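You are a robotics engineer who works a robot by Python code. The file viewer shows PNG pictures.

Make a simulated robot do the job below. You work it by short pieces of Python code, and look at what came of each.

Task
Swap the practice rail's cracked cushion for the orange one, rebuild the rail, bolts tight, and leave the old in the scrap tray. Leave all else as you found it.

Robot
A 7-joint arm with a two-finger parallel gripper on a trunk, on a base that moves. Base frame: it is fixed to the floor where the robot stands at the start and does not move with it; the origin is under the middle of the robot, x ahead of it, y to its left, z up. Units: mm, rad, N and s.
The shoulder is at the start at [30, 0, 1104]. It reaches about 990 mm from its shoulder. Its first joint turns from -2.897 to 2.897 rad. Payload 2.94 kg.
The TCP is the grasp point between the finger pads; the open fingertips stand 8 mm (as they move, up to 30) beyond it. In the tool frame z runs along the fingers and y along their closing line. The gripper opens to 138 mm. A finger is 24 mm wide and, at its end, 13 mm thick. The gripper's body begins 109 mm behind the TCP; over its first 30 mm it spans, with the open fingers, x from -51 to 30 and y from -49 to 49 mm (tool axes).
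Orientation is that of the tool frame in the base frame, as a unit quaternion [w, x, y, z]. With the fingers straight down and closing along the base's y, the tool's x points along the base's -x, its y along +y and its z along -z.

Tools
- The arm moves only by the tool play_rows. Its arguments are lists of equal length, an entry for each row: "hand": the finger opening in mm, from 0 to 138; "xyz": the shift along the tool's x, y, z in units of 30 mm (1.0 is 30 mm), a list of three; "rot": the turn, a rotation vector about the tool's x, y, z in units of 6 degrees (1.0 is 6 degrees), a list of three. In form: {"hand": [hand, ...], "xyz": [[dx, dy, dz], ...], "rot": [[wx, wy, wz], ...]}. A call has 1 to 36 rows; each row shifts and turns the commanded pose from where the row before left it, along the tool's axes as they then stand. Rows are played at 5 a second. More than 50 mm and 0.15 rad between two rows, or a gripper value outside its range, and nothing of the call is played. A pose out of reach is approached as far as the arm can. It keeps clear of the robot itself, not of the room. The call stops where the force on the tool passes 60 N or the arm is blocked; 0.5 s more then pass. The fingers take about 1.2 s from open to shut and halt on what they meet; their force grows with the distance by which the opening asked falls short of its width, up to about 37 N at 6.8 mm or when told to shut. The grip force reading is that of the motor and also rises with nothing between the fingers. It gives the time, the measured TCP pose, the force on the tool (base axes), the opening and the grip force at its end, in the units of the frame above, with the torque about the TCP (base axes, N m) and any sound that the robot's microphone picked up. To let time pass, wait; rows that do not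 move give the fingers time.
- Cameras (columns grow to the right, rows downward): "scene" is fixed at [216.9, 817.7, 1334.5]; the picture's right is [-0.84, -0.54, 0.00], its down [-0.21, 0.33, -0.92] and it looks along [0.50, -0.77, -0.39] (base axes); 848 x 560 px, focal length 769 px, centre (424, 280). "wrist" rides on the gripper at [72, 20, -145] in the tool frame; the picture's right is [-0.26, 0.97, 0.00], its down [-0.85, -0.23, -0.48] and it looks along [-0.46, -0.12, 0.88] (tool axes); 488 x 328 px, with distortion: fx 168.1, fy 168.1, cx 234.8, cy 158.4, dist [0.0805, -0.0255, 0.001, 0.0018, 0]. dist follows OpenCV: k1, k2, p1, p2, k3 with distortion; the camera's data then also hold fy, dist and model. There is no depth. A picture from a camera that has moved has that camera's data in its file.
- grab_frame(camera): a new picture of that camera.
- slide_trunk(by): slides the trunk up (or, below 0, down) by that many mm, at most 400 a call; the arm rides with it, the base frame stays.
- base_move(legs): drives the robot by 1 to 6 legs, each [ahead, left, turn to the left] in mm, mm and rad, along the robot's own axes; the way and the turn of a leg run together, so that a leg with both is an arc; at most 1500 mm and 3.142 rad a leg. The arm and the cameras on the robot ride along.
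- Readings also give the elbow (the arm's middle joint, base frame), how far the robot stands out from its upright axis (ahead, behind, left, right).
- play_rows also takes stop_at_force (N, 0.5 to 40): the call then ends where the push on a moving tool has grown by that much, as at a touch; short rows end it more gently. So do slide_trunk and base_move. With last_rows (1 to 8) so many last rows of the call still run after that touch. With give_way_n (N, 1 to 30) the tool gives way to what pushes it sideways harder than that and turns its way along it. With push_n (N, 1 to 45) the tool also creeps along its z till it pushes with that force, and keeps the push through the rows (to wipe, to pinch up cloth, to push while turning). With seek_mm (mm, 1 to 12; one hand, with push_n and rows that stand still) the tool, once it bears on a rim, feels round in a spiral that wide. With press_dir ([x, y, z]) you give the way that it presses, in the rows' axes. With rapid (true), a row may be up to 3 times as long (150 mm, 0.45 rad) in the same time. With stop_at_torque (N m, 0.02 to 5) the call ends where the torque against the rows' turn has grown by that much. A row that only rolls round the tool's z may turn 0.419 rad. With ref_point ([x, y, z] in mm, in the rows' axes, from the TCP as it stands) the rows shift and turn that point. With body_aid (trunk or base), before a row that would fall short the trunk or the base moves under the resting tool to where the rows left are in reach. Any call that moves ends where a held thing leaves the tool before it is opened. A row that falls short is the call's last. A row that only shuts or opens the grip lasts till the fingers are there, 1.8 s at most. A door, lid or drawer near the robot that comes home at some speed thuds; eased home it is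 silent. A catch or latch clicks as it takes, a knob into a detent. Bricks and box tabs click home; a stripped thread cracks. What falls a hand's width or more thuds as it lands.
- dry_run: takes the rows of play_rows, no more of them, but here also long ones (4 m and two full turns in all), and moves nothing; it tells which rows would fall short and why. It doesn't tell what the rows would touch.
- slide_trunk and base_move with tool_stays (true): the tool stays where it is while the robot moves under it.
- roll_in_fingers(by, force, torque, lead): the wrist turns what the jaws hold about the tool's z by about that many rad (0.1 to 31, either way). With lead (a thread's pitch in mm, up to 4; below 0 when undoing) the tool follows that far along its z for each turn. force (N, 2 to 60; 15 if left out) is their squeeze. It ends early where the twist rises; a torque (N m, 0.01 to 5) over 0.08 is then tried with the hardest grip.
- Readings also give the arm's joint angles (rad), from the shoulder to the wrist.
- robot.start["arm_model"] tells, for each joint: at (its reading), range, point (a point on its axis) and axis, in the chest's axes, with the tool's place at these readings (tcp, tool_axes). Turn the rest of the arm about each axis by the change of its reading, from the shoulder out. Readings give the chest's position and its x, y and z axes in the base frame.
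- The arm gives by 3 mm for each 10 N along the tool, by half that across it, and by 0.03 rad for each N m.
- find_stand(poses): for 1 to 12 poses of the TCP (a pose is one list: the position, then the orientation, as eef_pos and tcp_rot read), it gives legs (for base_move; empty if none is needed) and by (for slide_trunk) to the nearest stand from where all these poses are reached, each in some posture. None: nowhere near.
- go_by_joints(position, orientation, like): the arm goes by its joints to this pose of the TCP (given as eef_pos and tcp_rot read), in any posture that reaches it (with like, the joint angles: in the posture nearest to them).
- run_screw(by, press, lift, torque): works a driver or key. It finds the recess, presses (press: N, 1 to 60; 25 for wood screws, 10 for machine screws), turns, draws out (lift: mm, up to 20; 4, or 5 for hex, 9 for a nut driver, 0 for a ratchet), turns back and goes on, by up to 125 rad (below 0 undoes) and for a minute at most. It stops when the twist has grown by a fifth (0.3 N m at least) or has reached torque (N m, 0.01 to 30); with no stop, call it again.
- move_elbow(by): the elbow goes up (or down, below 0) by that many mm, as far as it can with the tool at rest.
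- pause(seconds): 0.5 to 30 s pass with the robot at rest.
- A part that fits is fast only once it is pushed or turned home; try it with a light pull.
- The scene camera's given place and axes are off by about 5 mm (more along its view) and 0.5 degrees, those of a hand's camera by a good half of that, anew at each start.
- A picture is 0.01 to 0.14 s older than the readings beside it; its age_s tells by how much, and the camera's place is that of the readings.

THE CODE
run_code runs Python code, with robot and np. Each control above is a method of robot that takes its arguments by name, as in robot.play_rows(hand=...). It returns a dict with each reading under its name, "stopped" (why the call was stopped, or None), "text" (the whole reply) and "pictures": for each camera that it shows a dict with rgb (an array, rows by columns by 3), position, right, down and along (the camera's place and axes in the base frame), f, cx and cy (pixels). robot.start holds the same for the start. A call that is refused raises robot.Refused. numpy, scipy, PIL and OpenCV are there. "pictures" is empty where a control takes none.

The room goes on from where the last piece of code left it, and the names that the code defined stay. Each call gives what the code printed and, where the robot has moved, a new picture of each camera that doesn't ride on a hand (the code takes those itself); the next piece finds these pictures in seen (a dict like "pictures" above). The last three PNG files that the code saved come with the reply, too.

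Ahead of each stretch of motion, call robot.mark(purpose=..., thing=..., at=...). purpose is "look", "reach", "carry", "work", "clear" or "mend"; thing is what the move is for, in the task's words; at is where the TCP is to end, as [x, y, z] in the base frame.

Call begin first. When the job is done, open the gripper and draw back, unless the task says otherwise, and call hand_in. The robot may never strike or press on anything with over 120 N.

Request:
begin()

```text
The code runs in /workdir/runs/start0.
time: 0.0
eef_pos: [270.4, -219.1, 1015.4]
tcp_rot: [0.0, 0.0, 1.0, 0.0]
force: [0.2, 0.1, -0.2]
wrist_torque: [0.0, 0.0, -0.05]
width: 137.9
gripper_force: 0.0
joint angles: [0.463, -0.037, -0.276, 2.236, -0.012, 0.941, -0.73]
elbow: [41.2, -18.6, 1465.2]
trunk travel left (down, up): [-325.0, 129.0]
robot x, y, heading: [0.3, -0.8, -0.002]
stands out: [321.0, 283.0, 283.0, 312.0]
chest position: [0.3, -0.7, 1104.8]
chest axes: [[1.0, 0.0, 0.0], [0.0, 1.0, 0.0], [0.0, 0.0, 1.0]]
at 0 s; pictures: scene
```

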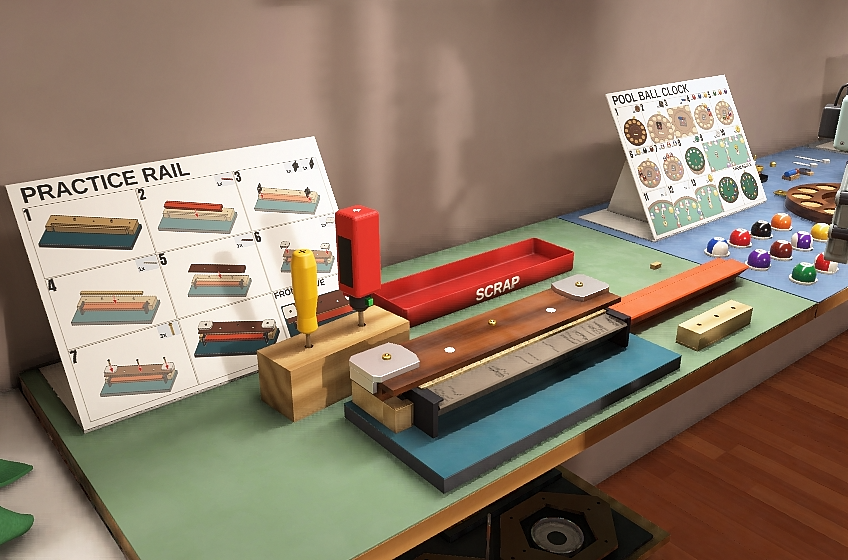

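```python
from PIL import Image
import cv2, json
print(robot.start.keys())
for k,v in robot.start.items():
    if k not in('pictures','text'): print(k, v)
sc=robot.start['pictures']['scene']
print({k:v for k,v in sc.items() if k!='rgb'})
def crop(rgb,box,s,name):
    im=Image.fromarray(rgb).crop(box); im=im.resize((int(im.width*s),int(im.height*s)),Image.LANCZOS); im.save(name)
crop(sc['rgb'],(0,130,360,440),4,'a.png')
crop(sc['rgb'],(320,200,780,500),3.5,'b.png')
w=robot.grab_frame(camera='wrist')
print(w.keys())
wp=w['pictures']['wrist']
print({k:v for k,v in wp.items() if k!='rgb'})
crop(wp['rgb'],(0,0,488,328),3,'c.png')
```

```text
dict_keys(['stopped', 'text', 'time', 'eef_pos', 'tcp_rot', 'force', 'wrist_torque', 'width', 'gripper_force', 'joint angles', 'elbow', 'trunk travel left (down, up)', 'robot x, y, heading', 'stands out', 'chest position', 'chest axes', 'pictures', 'arm_model'])
stopped None
time 0.0
eef_pos [270.4, -219.1, 1015.4]
tcp_rot [0.0, 0.0, 1.0, 0.0]
force [0.2, 0.1, -0.2]
wrist_torque [0.0, 0.0, -0.05]
width 137.9
gripper_force 0.0
joint angles [0.463, -0.037, -0.276, 2.236, -0.012, 0.941, -0.73]
elbow [41.2, -18.6, 1465.2]
trunk travel left (down, up) [-325.0, 129.0]
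robot x, y, heading [0.3, -0.8, -0.002]
stands out [321.0, 283.0, 283.0, 312.0]
chest position [0.3, -0.7, 1104.8]
chest axes [[1.0, 0.0, 0.0], [0.0, 1.0, 0.0], [0.0, 0.0, 1.0]]
arm_model {'at': [0.46234, -0.037, -0.27506, 2.23594, -0.01222, 0.94143, -0.73007], 'range': [[-2.86234, 2.86234], [-1.46608, 2.05949], [-2.56563, 2.56563], [0.03491, 2.56563], [-2.86234, 2.86234], [-2.00713, 2.00713], [-3.00197, 3.00197]], 'point': [[30.0, 0.0, -140.0], [30.0, 0.0, 0.0], [26.4, 1.8, 107.9], [43.4, -17.0, 361.0], [125.6, -91.2, 322.7], [268.9, -219.4, 182.6], [268.9, -219.4, 112.6]], 'axis': [[0.0, 0.0, -1.0], [0.4461, 0.895, 0.0], [-0.0331, 0.0165, 0.9993], [0.6722, 0.7403, 0.0101], [0.6024, -0.539, -0.5887], [0.6669, 0.7452, 0.0001], [0.0001, 0.0001, -1.0]], 'slides': [False, False, False, False, False, False, False], 'tcp': [269.0, -219.4, -89.4], 'tool_axes': [[-1.0, 0.0, -0.0001], [0.0, 1.0, 0.0001], [0.0001, 0.0001, -1.0]]}
{'position': array([ 216.9,  817.7, 1334.5]), 'right': array([-0.8388, -0.5444,  0.    ]), 'down': array([-0.2134,  0.3287, -0.92  ]), 'along': array([ 0.5009, -0.7717, -0.3919]), 'f': 769.3, 'cx': 424.0, 'cy': 280.0, 'age_s': 0.028}
dict_keys(['stopped', 'text', 'taken', 'pictures'])
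{'position': array([ 197.4, -200.2, 1160.3]), 'right': array([0.2632, 0.9648, 0.0014]), 'down': array([ 0.8481, -0.232 ,  0.4763]), 'along': array([ 0.4599, -0.1242, -0.8793]), 'f': 168.1, 'cx': 234.8, 'cy': 158.4, 'fy': 168.1, 'dist': array([ 0.0805, -0.0255,  0.001 ,  0.0018,  0.    ]), 'model': 'radial', 'age_s': 0.028}
at 0 s; pictures: a.png, b.png, c.png
```

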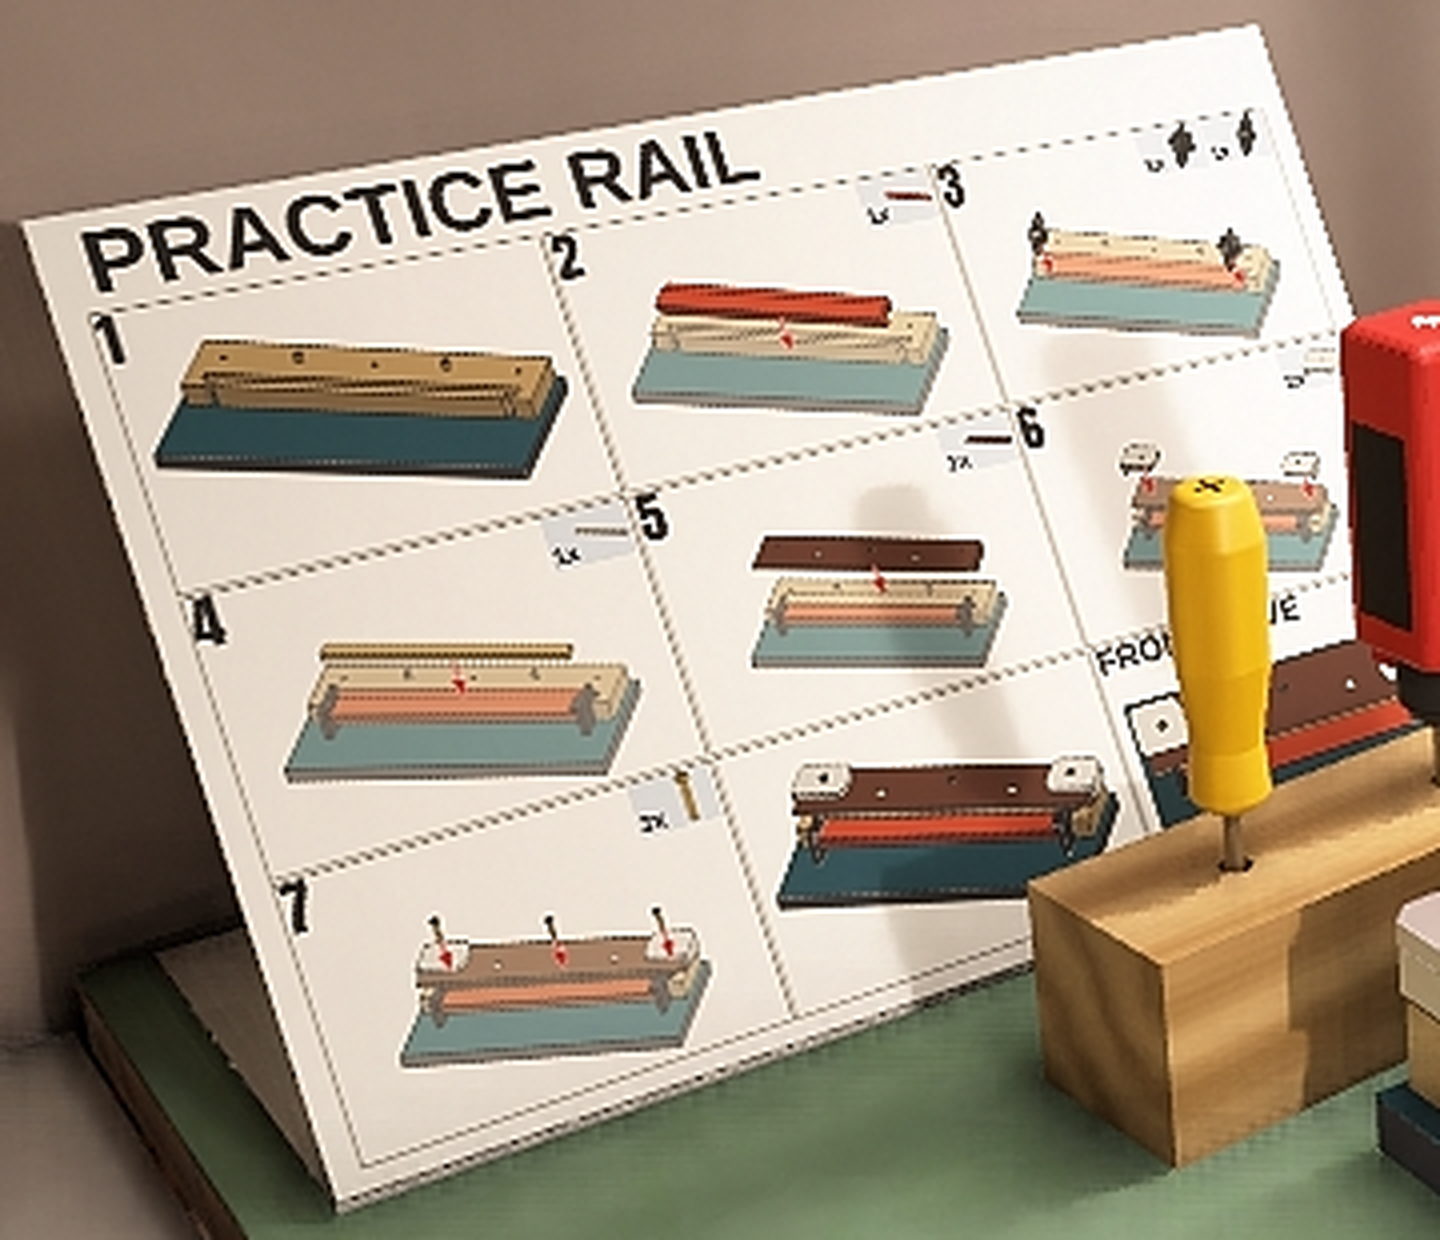

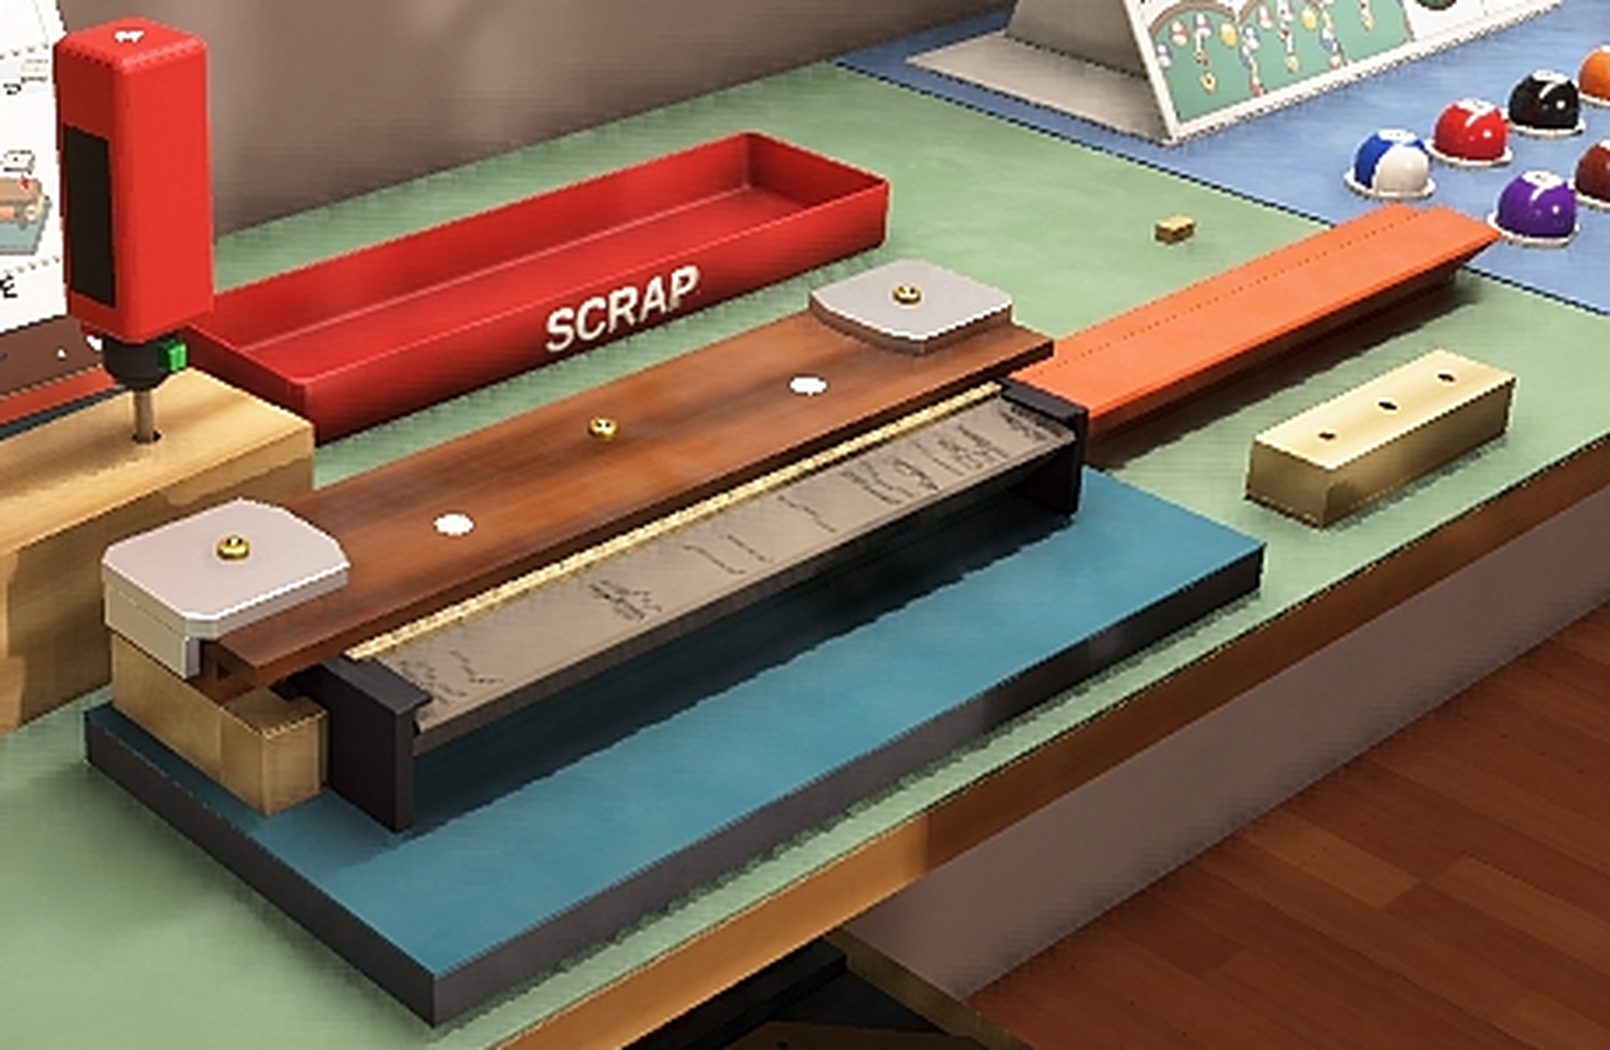

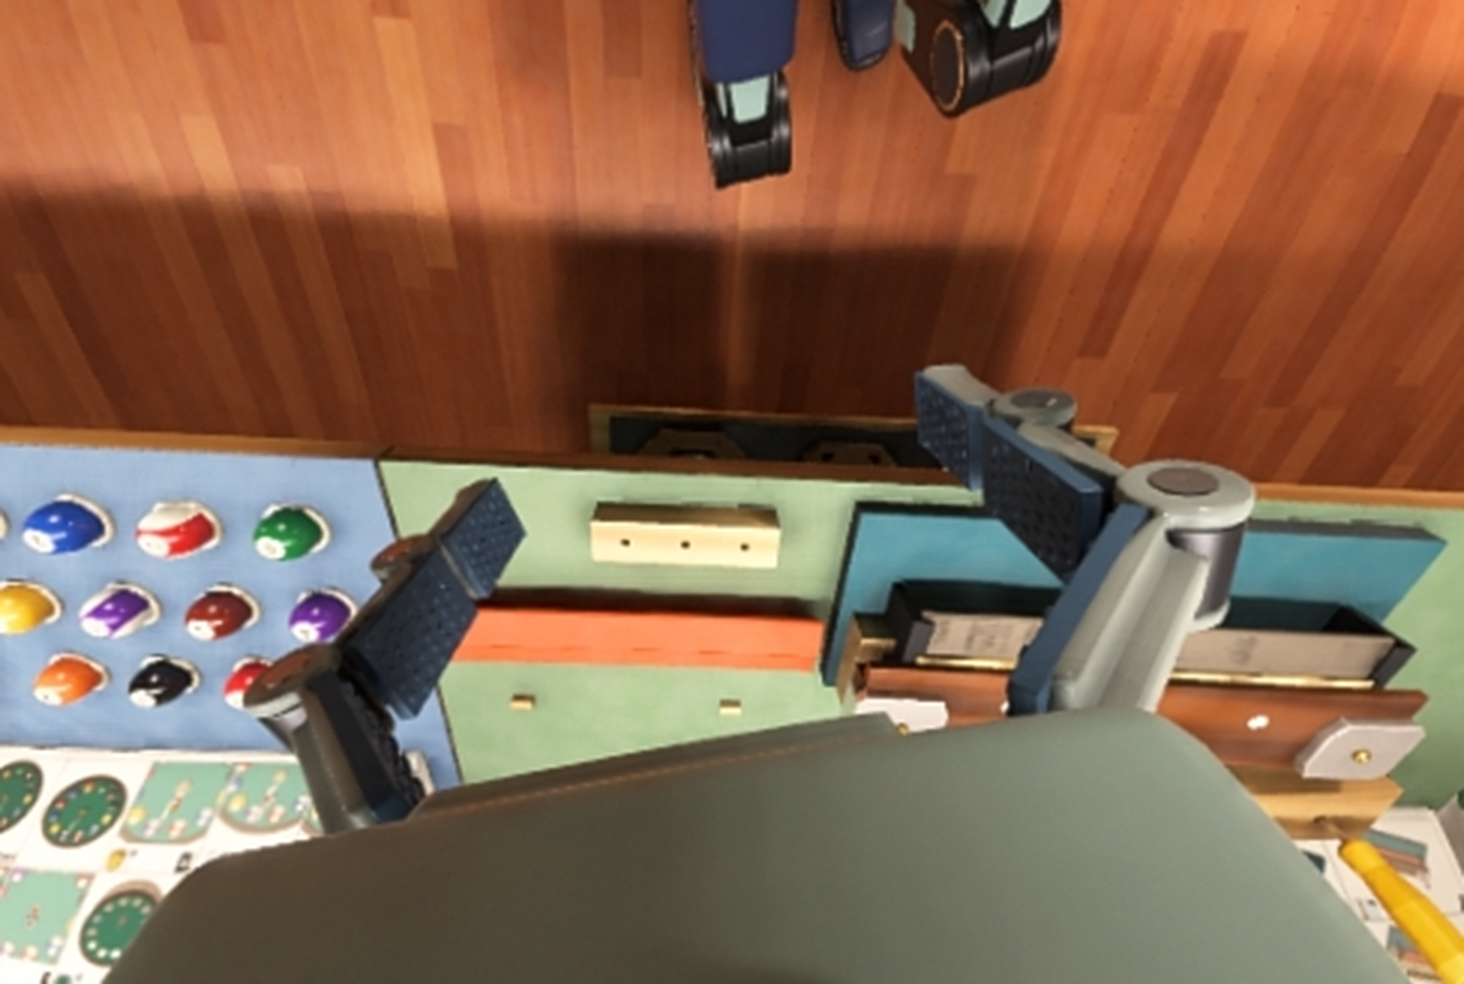

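```python
from scipy.spatial.transform import Rotation as Rot
from PIL import ImageDraw
def avg(cam,n=6):
    ps=[robot.grab_frame(camera=cam)['pictures'][cam] for _ in range(n)]
    p=dict(ps[-1]); p['rgb']=np.clip(np.mean([q['rgb'].astype(float) for q in ps],0)+.5,0,255).astype(np.uint8); return p
def camR(p):
    M=np.array([p['right'],p['down'],p['along']],float); U,_,V=np.linalg.svd(M); return U@V
def ray(p,u,v):
    K=np.array([[p['f'],0,p['cx']],[0,p.get('fy',p['f']),p['cy']],[0,0,1.]])
    d=p.get('dist',np.zeros(5))
    x=cv2.undistortPointsIter(np.array([[[u,v]]],float),K,np.array(d,float),None,None,(3,100,1e-9))[0,0]
    r=camR(p).T@np.array([x[0],x[1],1]); return np.array(p['position'],float), r/np.linalg.norm(r)
def proj(p,X):
    X=np.atleast_2d(np.array(X,float)); c=(X-p['position'])@camR(p).T
    x=c[:,0]/c[:,2]; y=c[:,1]/c[:,2]; k1,k2,p1,p2,k3=p.get('dist',np.zeros(5)); r2=x*x+y*y
    g=1+k1*r2+k2*r2**2+k3*r2**3
    xd=x*g+2*p1*x*y+p2*(r2+2*x*x); yd=y*g+p1*(r2+2*y*y)+2*p2*x*y
    out=np.stack([p['f']*xd+p['cx'],p.get('fy',p['f'])*yd+p['cy']],1)
    out[(c[:,2]<=0)|(r2>4.2)]=-1e4
    return out
def onz(p,u,v,z):
    o,r=ray(p,u,v); return o+r*(z-o[2])/r[2]
def tri(obs):
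    A=np.zeros((3,3));b=np.zeros(3);rs=[ray(*o) for o in obs]
    for o,r in rs:
        M=np.eye(3)-np.outer(r,r);A+=M;b+=M@o
    X=np.linalg.solve(A,b)
    return X.round(1),[round(float(np.linalg.norm(np.cross(X-o,r))),1) for o,r in rs]
def ortho(p,z,xr,yr,s,name=None,grid=20):
    # up=+x, left=+y
    xs=xr[1]-(np.arange(int((xr[1]-xr[0])*s))+.5)/s; ys=yr[1]-(np.arange(int((yr[1]-yr[0])*s))+.5)/s
    Y,X=np.meshgrid(ys,xs); uv=proj(p,np.stack([X.ravel(),Y.ravel(),np.full(X.size,z)],1)).astype(np.float32)-.5
    im=cv2.remap(p['rgb'],uv[:,0].reshape(X.shape),uv[:,1].reshape(X.shape),cv2.INTER_CUBIC)
    im=Image.fromarray(im); d=ImageDraw.Draw(im,'RGBA')
    if grid:
        for x in np.arange(np.ceil(xr[0]/grid)*grid,xr[1],grid):
            r=(xr[1]-x)*s; d.line([(0,r),(im.width,r)],fill=(255,255,255,60)); d.text((2,r),'%d'%x,fill=(255,255,0,255))
        for y in np.arange(np.ceil(yr[0]/grid)*grid,yr[1],grid):
            c=(yr[1]-y)*s; d.line([(c,0),(c,im.height)],fill=(255,255,255,60)); d.text((c+1,2),'%d'%y,fill=(255,255,0,255))
    if name: im.save(name)
    return im
def zoom(p,box,s,name=None,pts=None,gam=1.0,tick=10):
    rgb=p['rgb']
    if gam!=1: rgb=(255*(rgb/255.)**gam).astype(np.uint8)
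    im=Image.fromarray(rgb).crop(box); im=im.resize((int(im.width*s),int(im.height*s)),Image.BICUBIC); d=ImageDraw.Draw(im,'RGBA')
    if tick:
        for u in range(int(np.ceil(box[0]/tick)*tick),box[2],tick):
            c=(u-box[0])*s; d.line([(c,0),(c,8)],fill=(255,255,0,255)); d.text((c+2,8),str(u),fill=(255,255,0,255))
        for v in range(int(np.ceil(box[1]/tick)*tick),box[3],tick):
            r=(v-box[1])*s; d.line([(0,r),(8,r)],fill=(255,255,0,255)); d.text((10,r-4),str(v),fill=(255,255,0,255))
    if pts is not None:
        for u,v in proj(p,pts):
            c=(u-box[0])*s;r=(v-box[1])*s; d.ellipse([c-3,r-3,c+3,r+3],outline=(0,255,255,255))
    if name: im.save(name)
    return im
S0=avg('scene',8); W0=avg('wrist',8)
b=lambda X,Y:(S0,320+X/3.5,200+Y/3.5); c=lambda X,Y:(W0,X/3,Y/3)
for n,o in dict(h1=[b(1327,436),c(744,547)],h2=[b(1387,405),c(685,545)],h3=[b(1446,377),c(625,542)],bl=[b(232,547),c(1361,756)],br=[b(906,293),c(903,730)],dotL=[b(453,524),c(1258,722)],
   baseFL=[b(435,975),c(1446,540)],baseFR=[b(1263,543),c(860,512)],blk=[b(1175,225),c(522,702)],ydrv=[(S0,1236/4,130+866/4),c(1322,826)]).items(): print(n,tri(o))
zoom(S0,(335,320,475,450),10,'a.png',gam=.75)
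zoom(S0,(535,255,695,375),9,'b.png',gam=.75)
zoom(S0,(180,150,350,300),9,'c.png')
```

```text
h1 (array([ 428.1, -231.5,  843.5]), [3.1, 3.1])
h2 (array([ 414.6, -274.7,  843.5]), [2.9, 2.9])
h3 (array([ 400.3, -318.4,  842.8]), [2.8, 2.8])
bl (array([688.2, 175.4, 902.6]), [3.9, 3.9])
br (array([ 581.9, -148.1,  902.3]), [3.3, 3.3])
dotL (array([643.9, 105.7, 892.7]), [3.8, 3.8])
baseFL (array([555.9, 260.4, 836.9]), [3.4, 3.4])
baseFR (array([ 426.7, -140.8,  834.7]), [2.2, 2.2])
blk (array([ 567.7, -485.5,  820.9]), [2.7, 2.7])
ydrv (array([800.9, 184.4, 890.8]), [7.5, 7.5])
at 0 s; pictures: a.png, b.png, c.png
```

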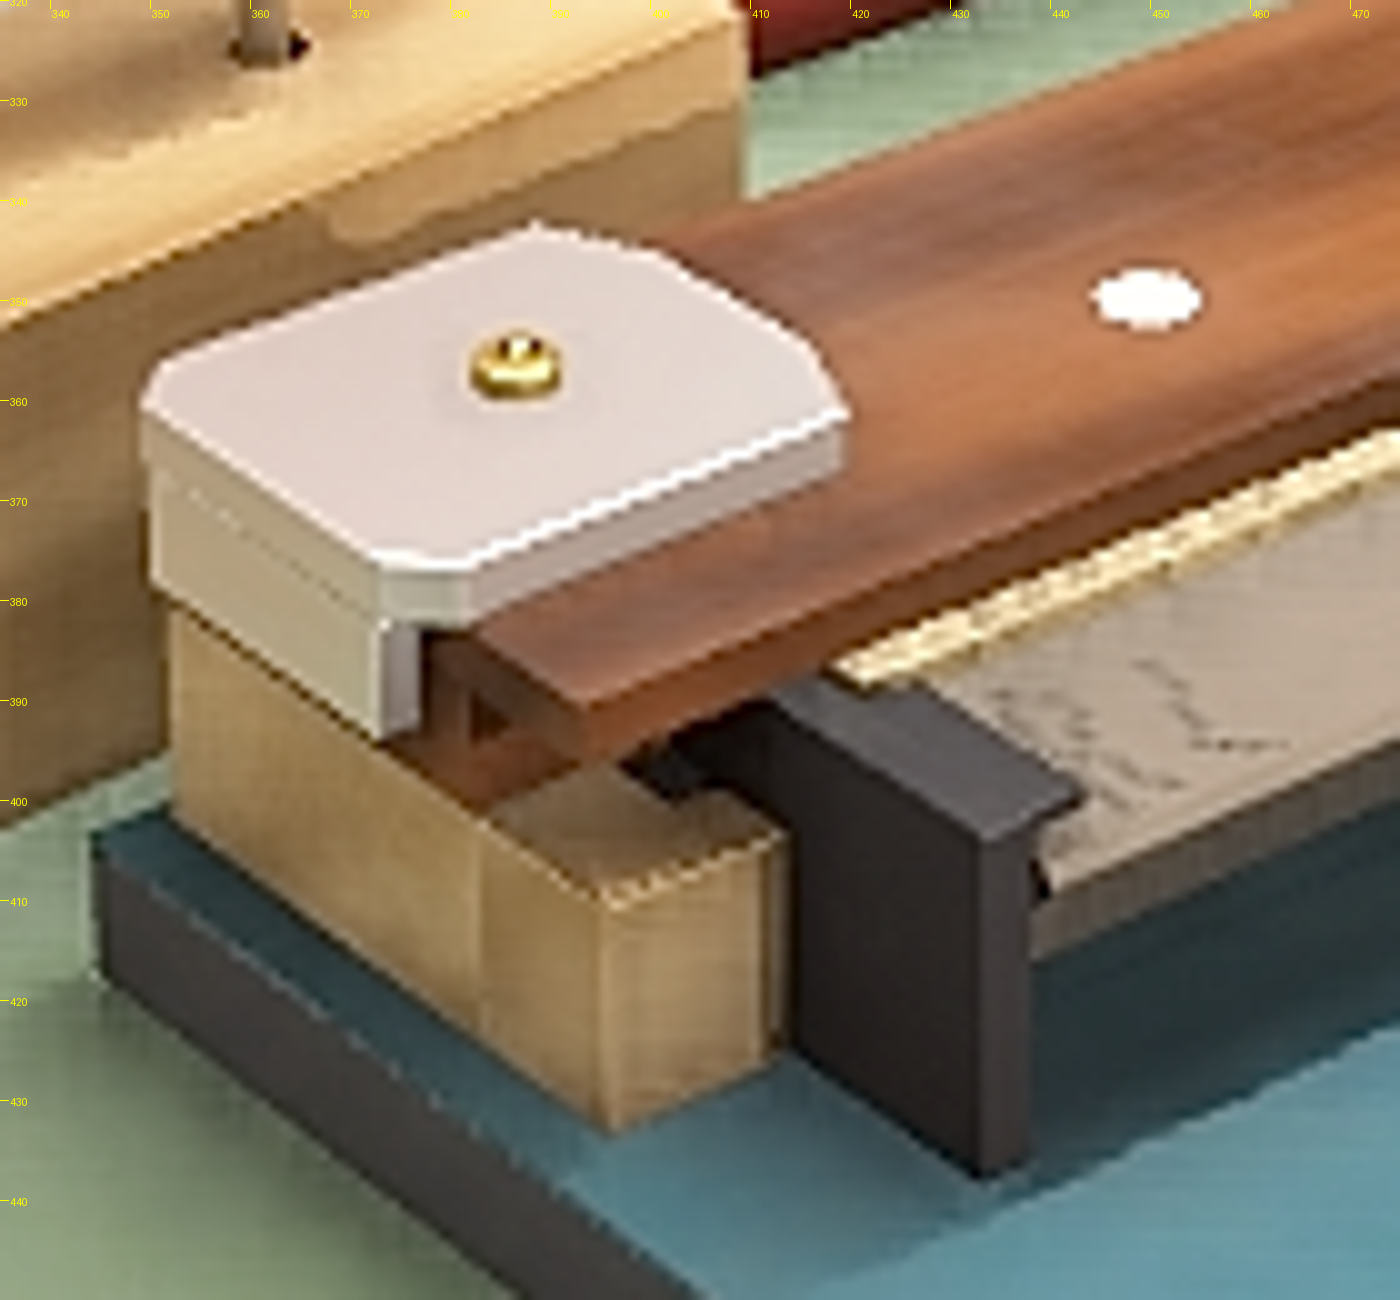

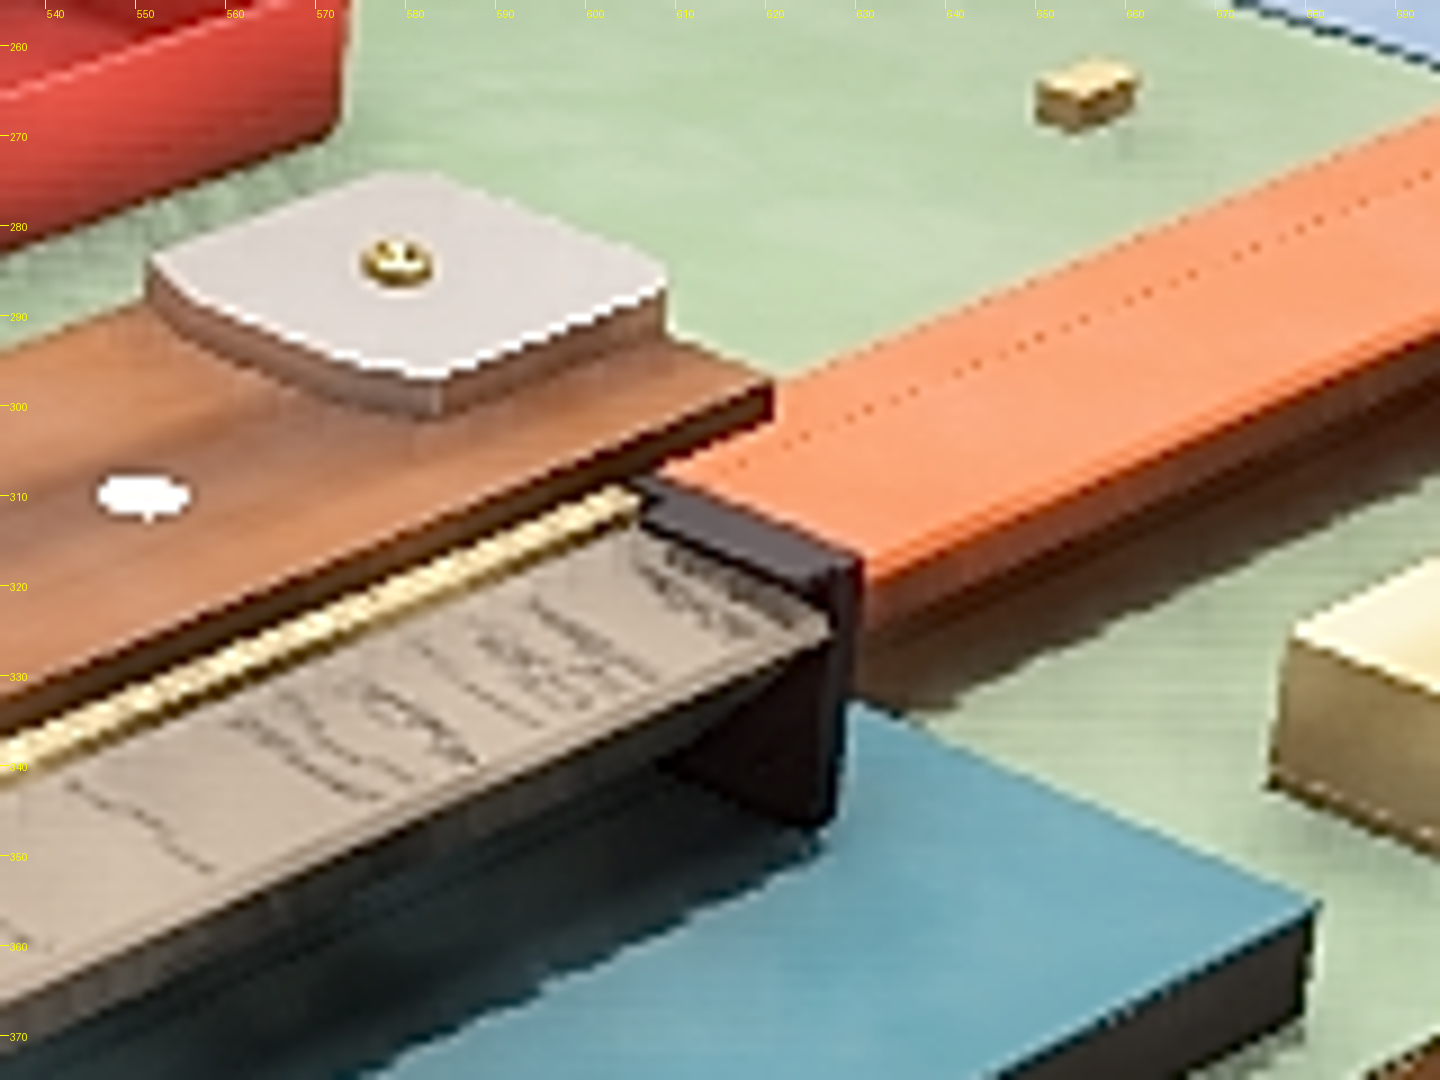

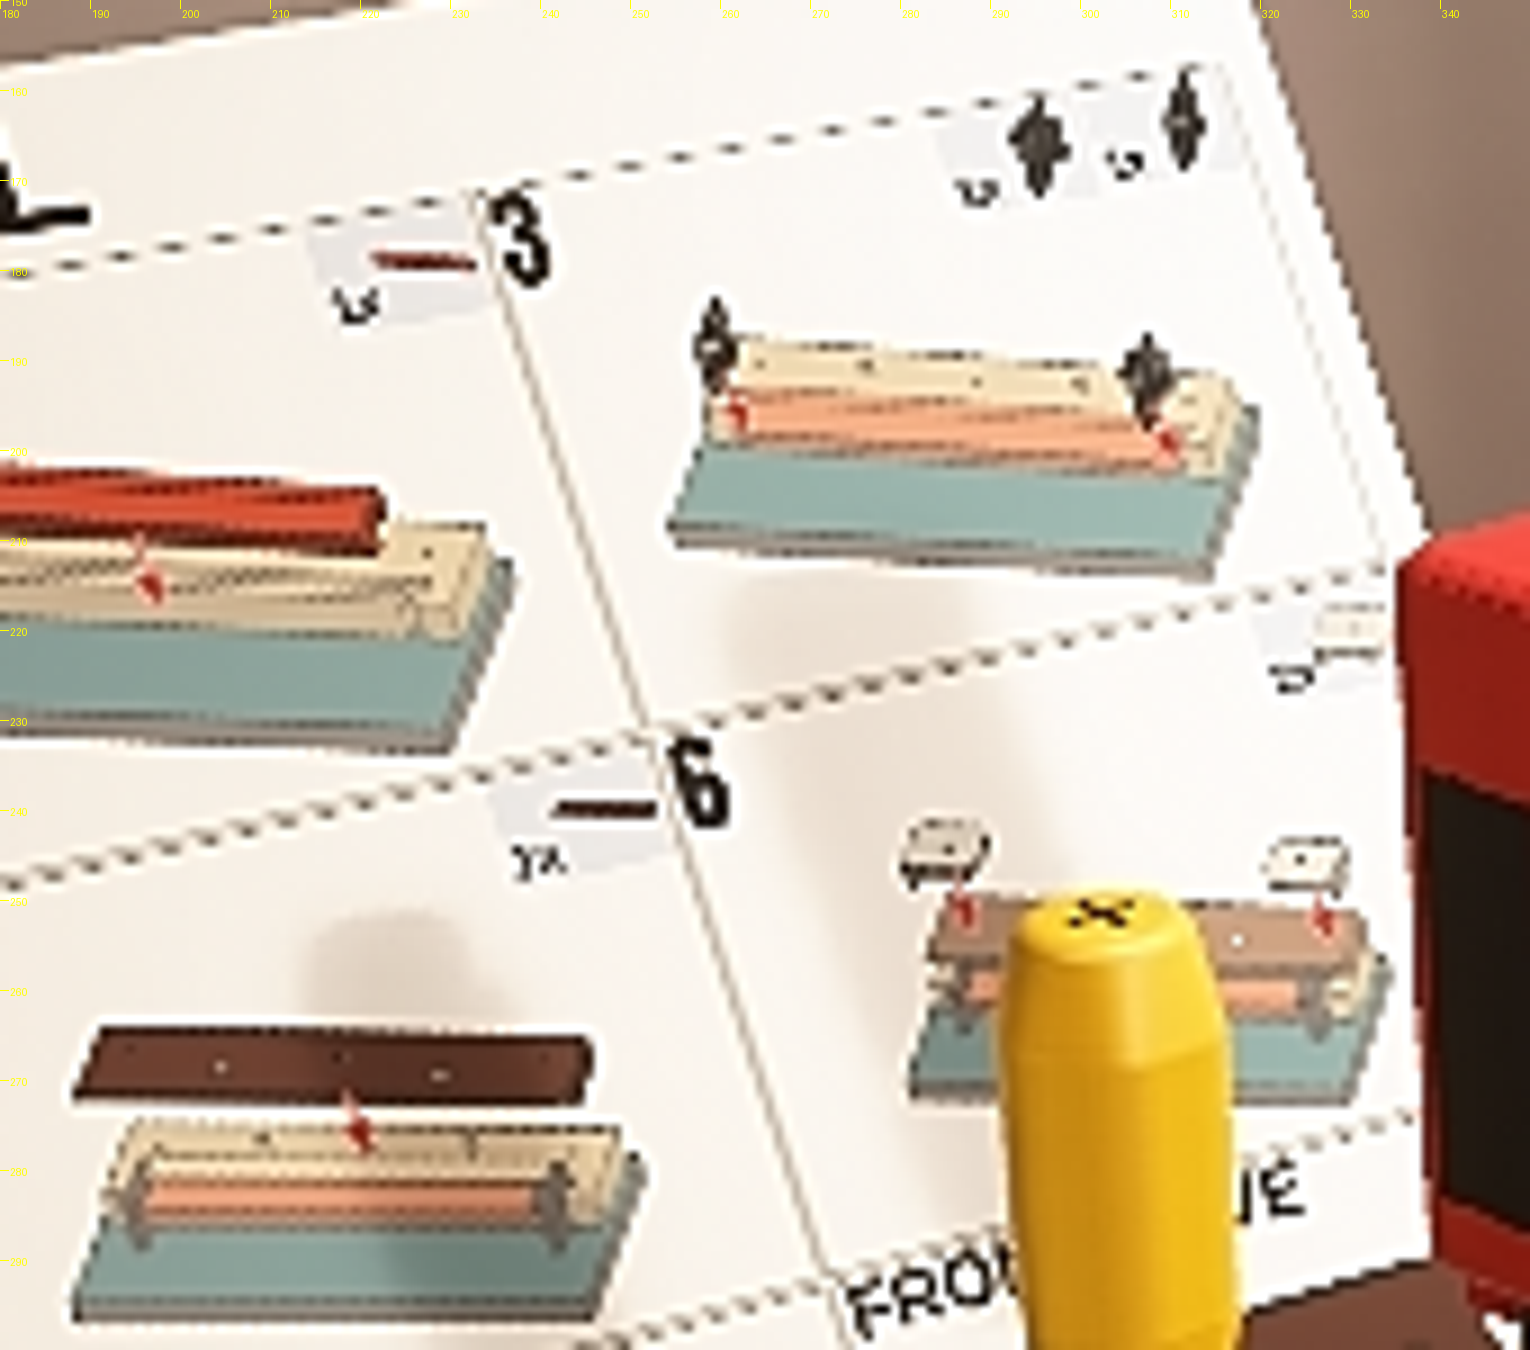

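```python
YAW=np.radians(-18.2); OB=np.array([635.0,13.7,0.])
def RB(): return Rot.from_euler('z',YAW).as_matrix()
def B2W(X): return np.array(X,float)@RB().T+OB
def W2B(X): return (np.array(X,float)-OB)@RB()
def orthoB(p,z,xr,yr,s,name=None,grid=20,gam=1.0):
    xs=xr[1]-(np.arange(int((xr[1]-xr[0])*s))+.5)/s; ys=yr[1]-(np.arange(int((yr[1]-yr[0])*s))+.5)/s
    Y,X=np.meshgrid(ys,xs); uv=proj(p,B2W(np.stack([X.ravel(),Y.ravel(),np.full(X.size,z)],1))).astype(np.float32)-.5
    rgb=p['rgb']
    if gam!=1: rgb=(255*(rgb/255.)**gam).astype(np.uint8)
    im=cv2.remap(rgb,uv[:,0].reshape(X.shape),uv[:,1].reshape(X.shape),cv2.INTER_CUBIC)
    im=Image.fromarray(im); d=ImageDraw.Draw(im,'RGBA')
    if grid:
        for x in np.arange(np.ceil(xr[0]/grid)*grid,xr[1],grid):
            r=(xr[1]-x)*s; d.line([(0,r),(im.width,r)],fill=(255,255,255,50)); d.text((2,r),'%d'%x,fill=(255,255,0,255))
        for y in np.arange(np.ceil(yr[0]/grid)*grid,yr[1],grid):
            c=(yr[1]-y)*s; d.line([(c,0),(c,im.height)],fill=(255,255,255,50)); d.text((c+1,2),'%d'%y,fill=(255,255,0,255))
    if name: im.save(name)
    return im
orthoB(S0,815,(-250,400),(-700,600),1.25,'a.png',50)
orthoB(W0,815,(-250,250),(-700,400),1.4,'b.png',50)
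zoom(S0,(250,195,420,430),6,'c.png',gam=.8)
print(W2B([0,0,0]),W2B([30,0,1104]),W2B([270.4,-219.1,1015.4]))
```

```text
[-598.95326433 -211.34729036    0.        ] [-570.45410279 -201.97724281 1104.        ] [-273.64824096 -335.03080488 1015.4       ]
at 0 s; pictures: a.png, b.png, c.png
```

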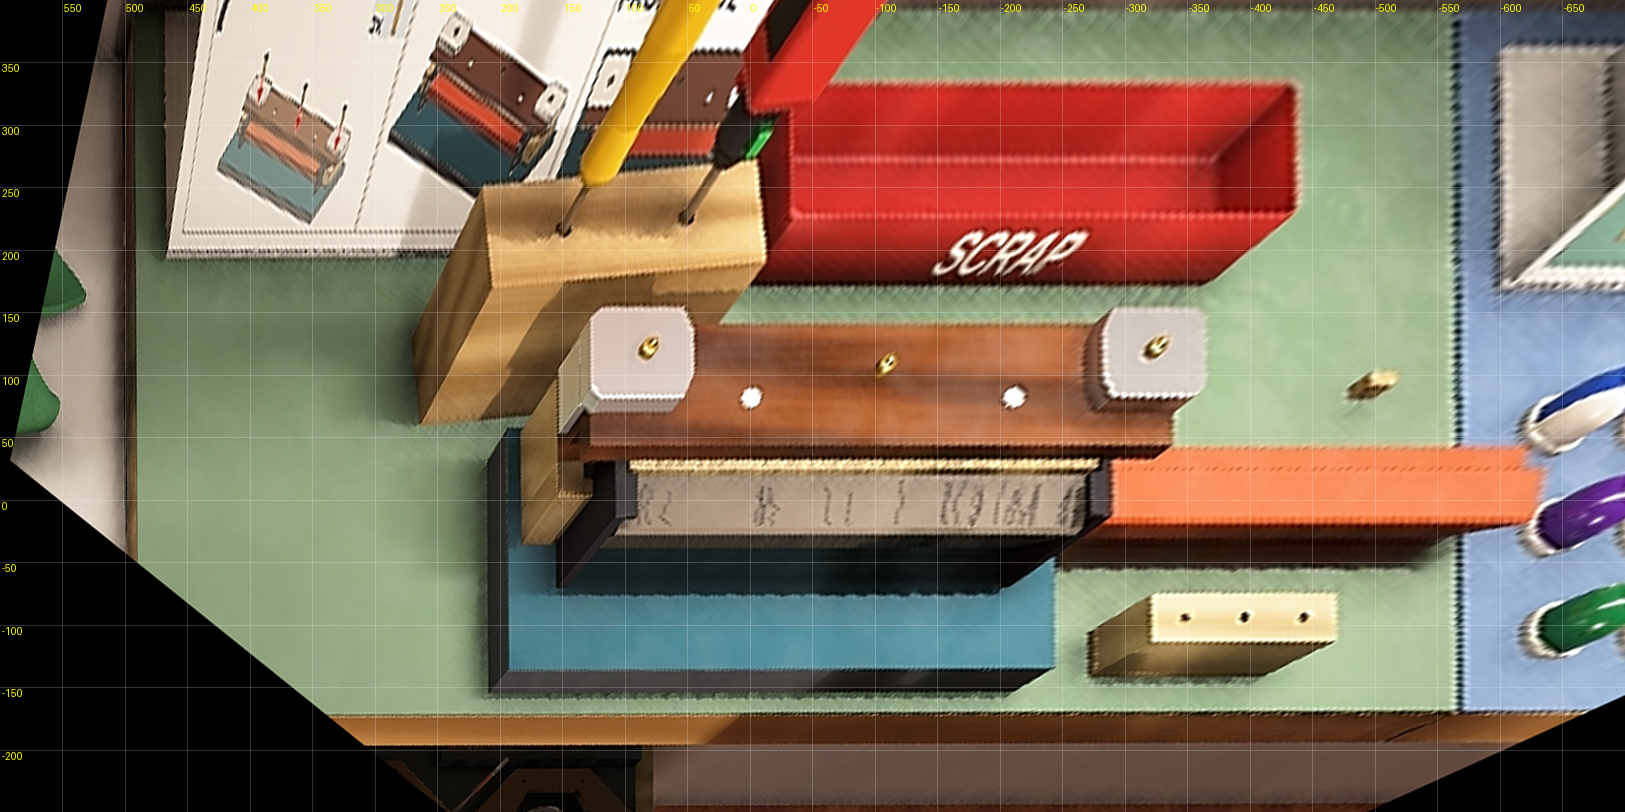

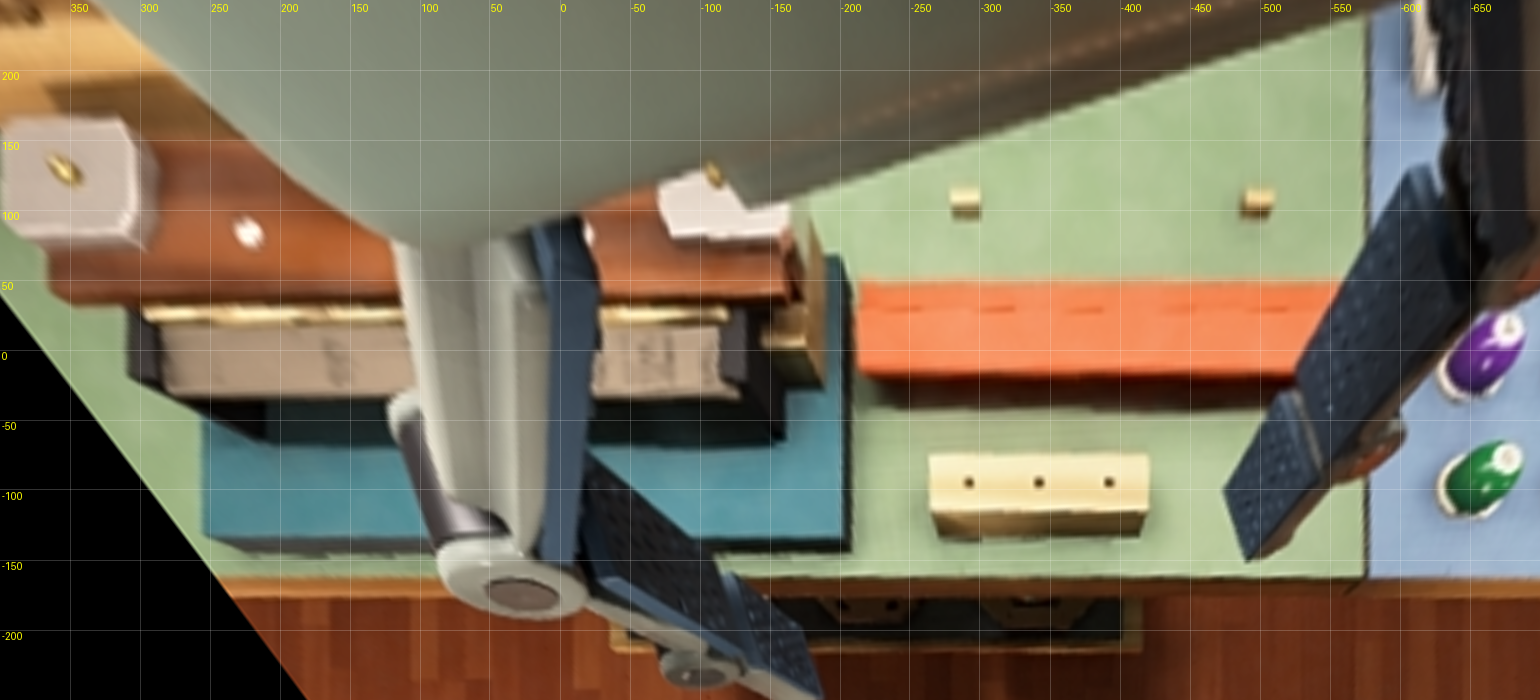

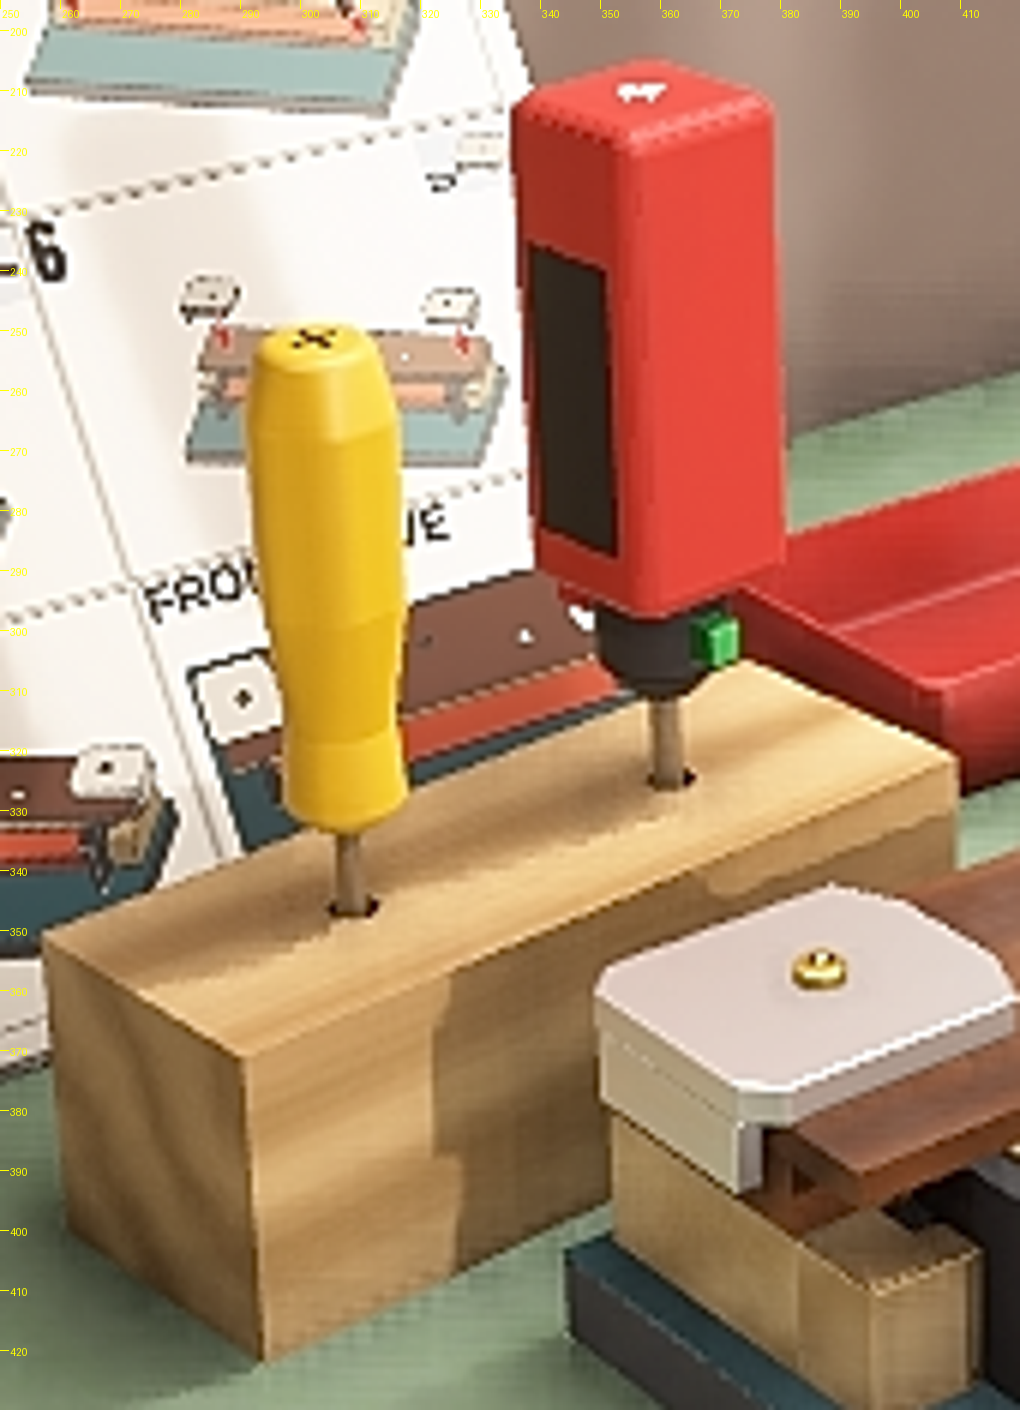

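```python
zoom(S0,(660,245,780,360),12,'a.png',gam=.7)
zoom(S0,(30,195,160,335),10,'b.png',gam=.8)
zoom(S0,(90,250,300,405),7,'c.png',gam=.8)
```

```text
at 0 s; pictures: a.png, b.png, c.png
```

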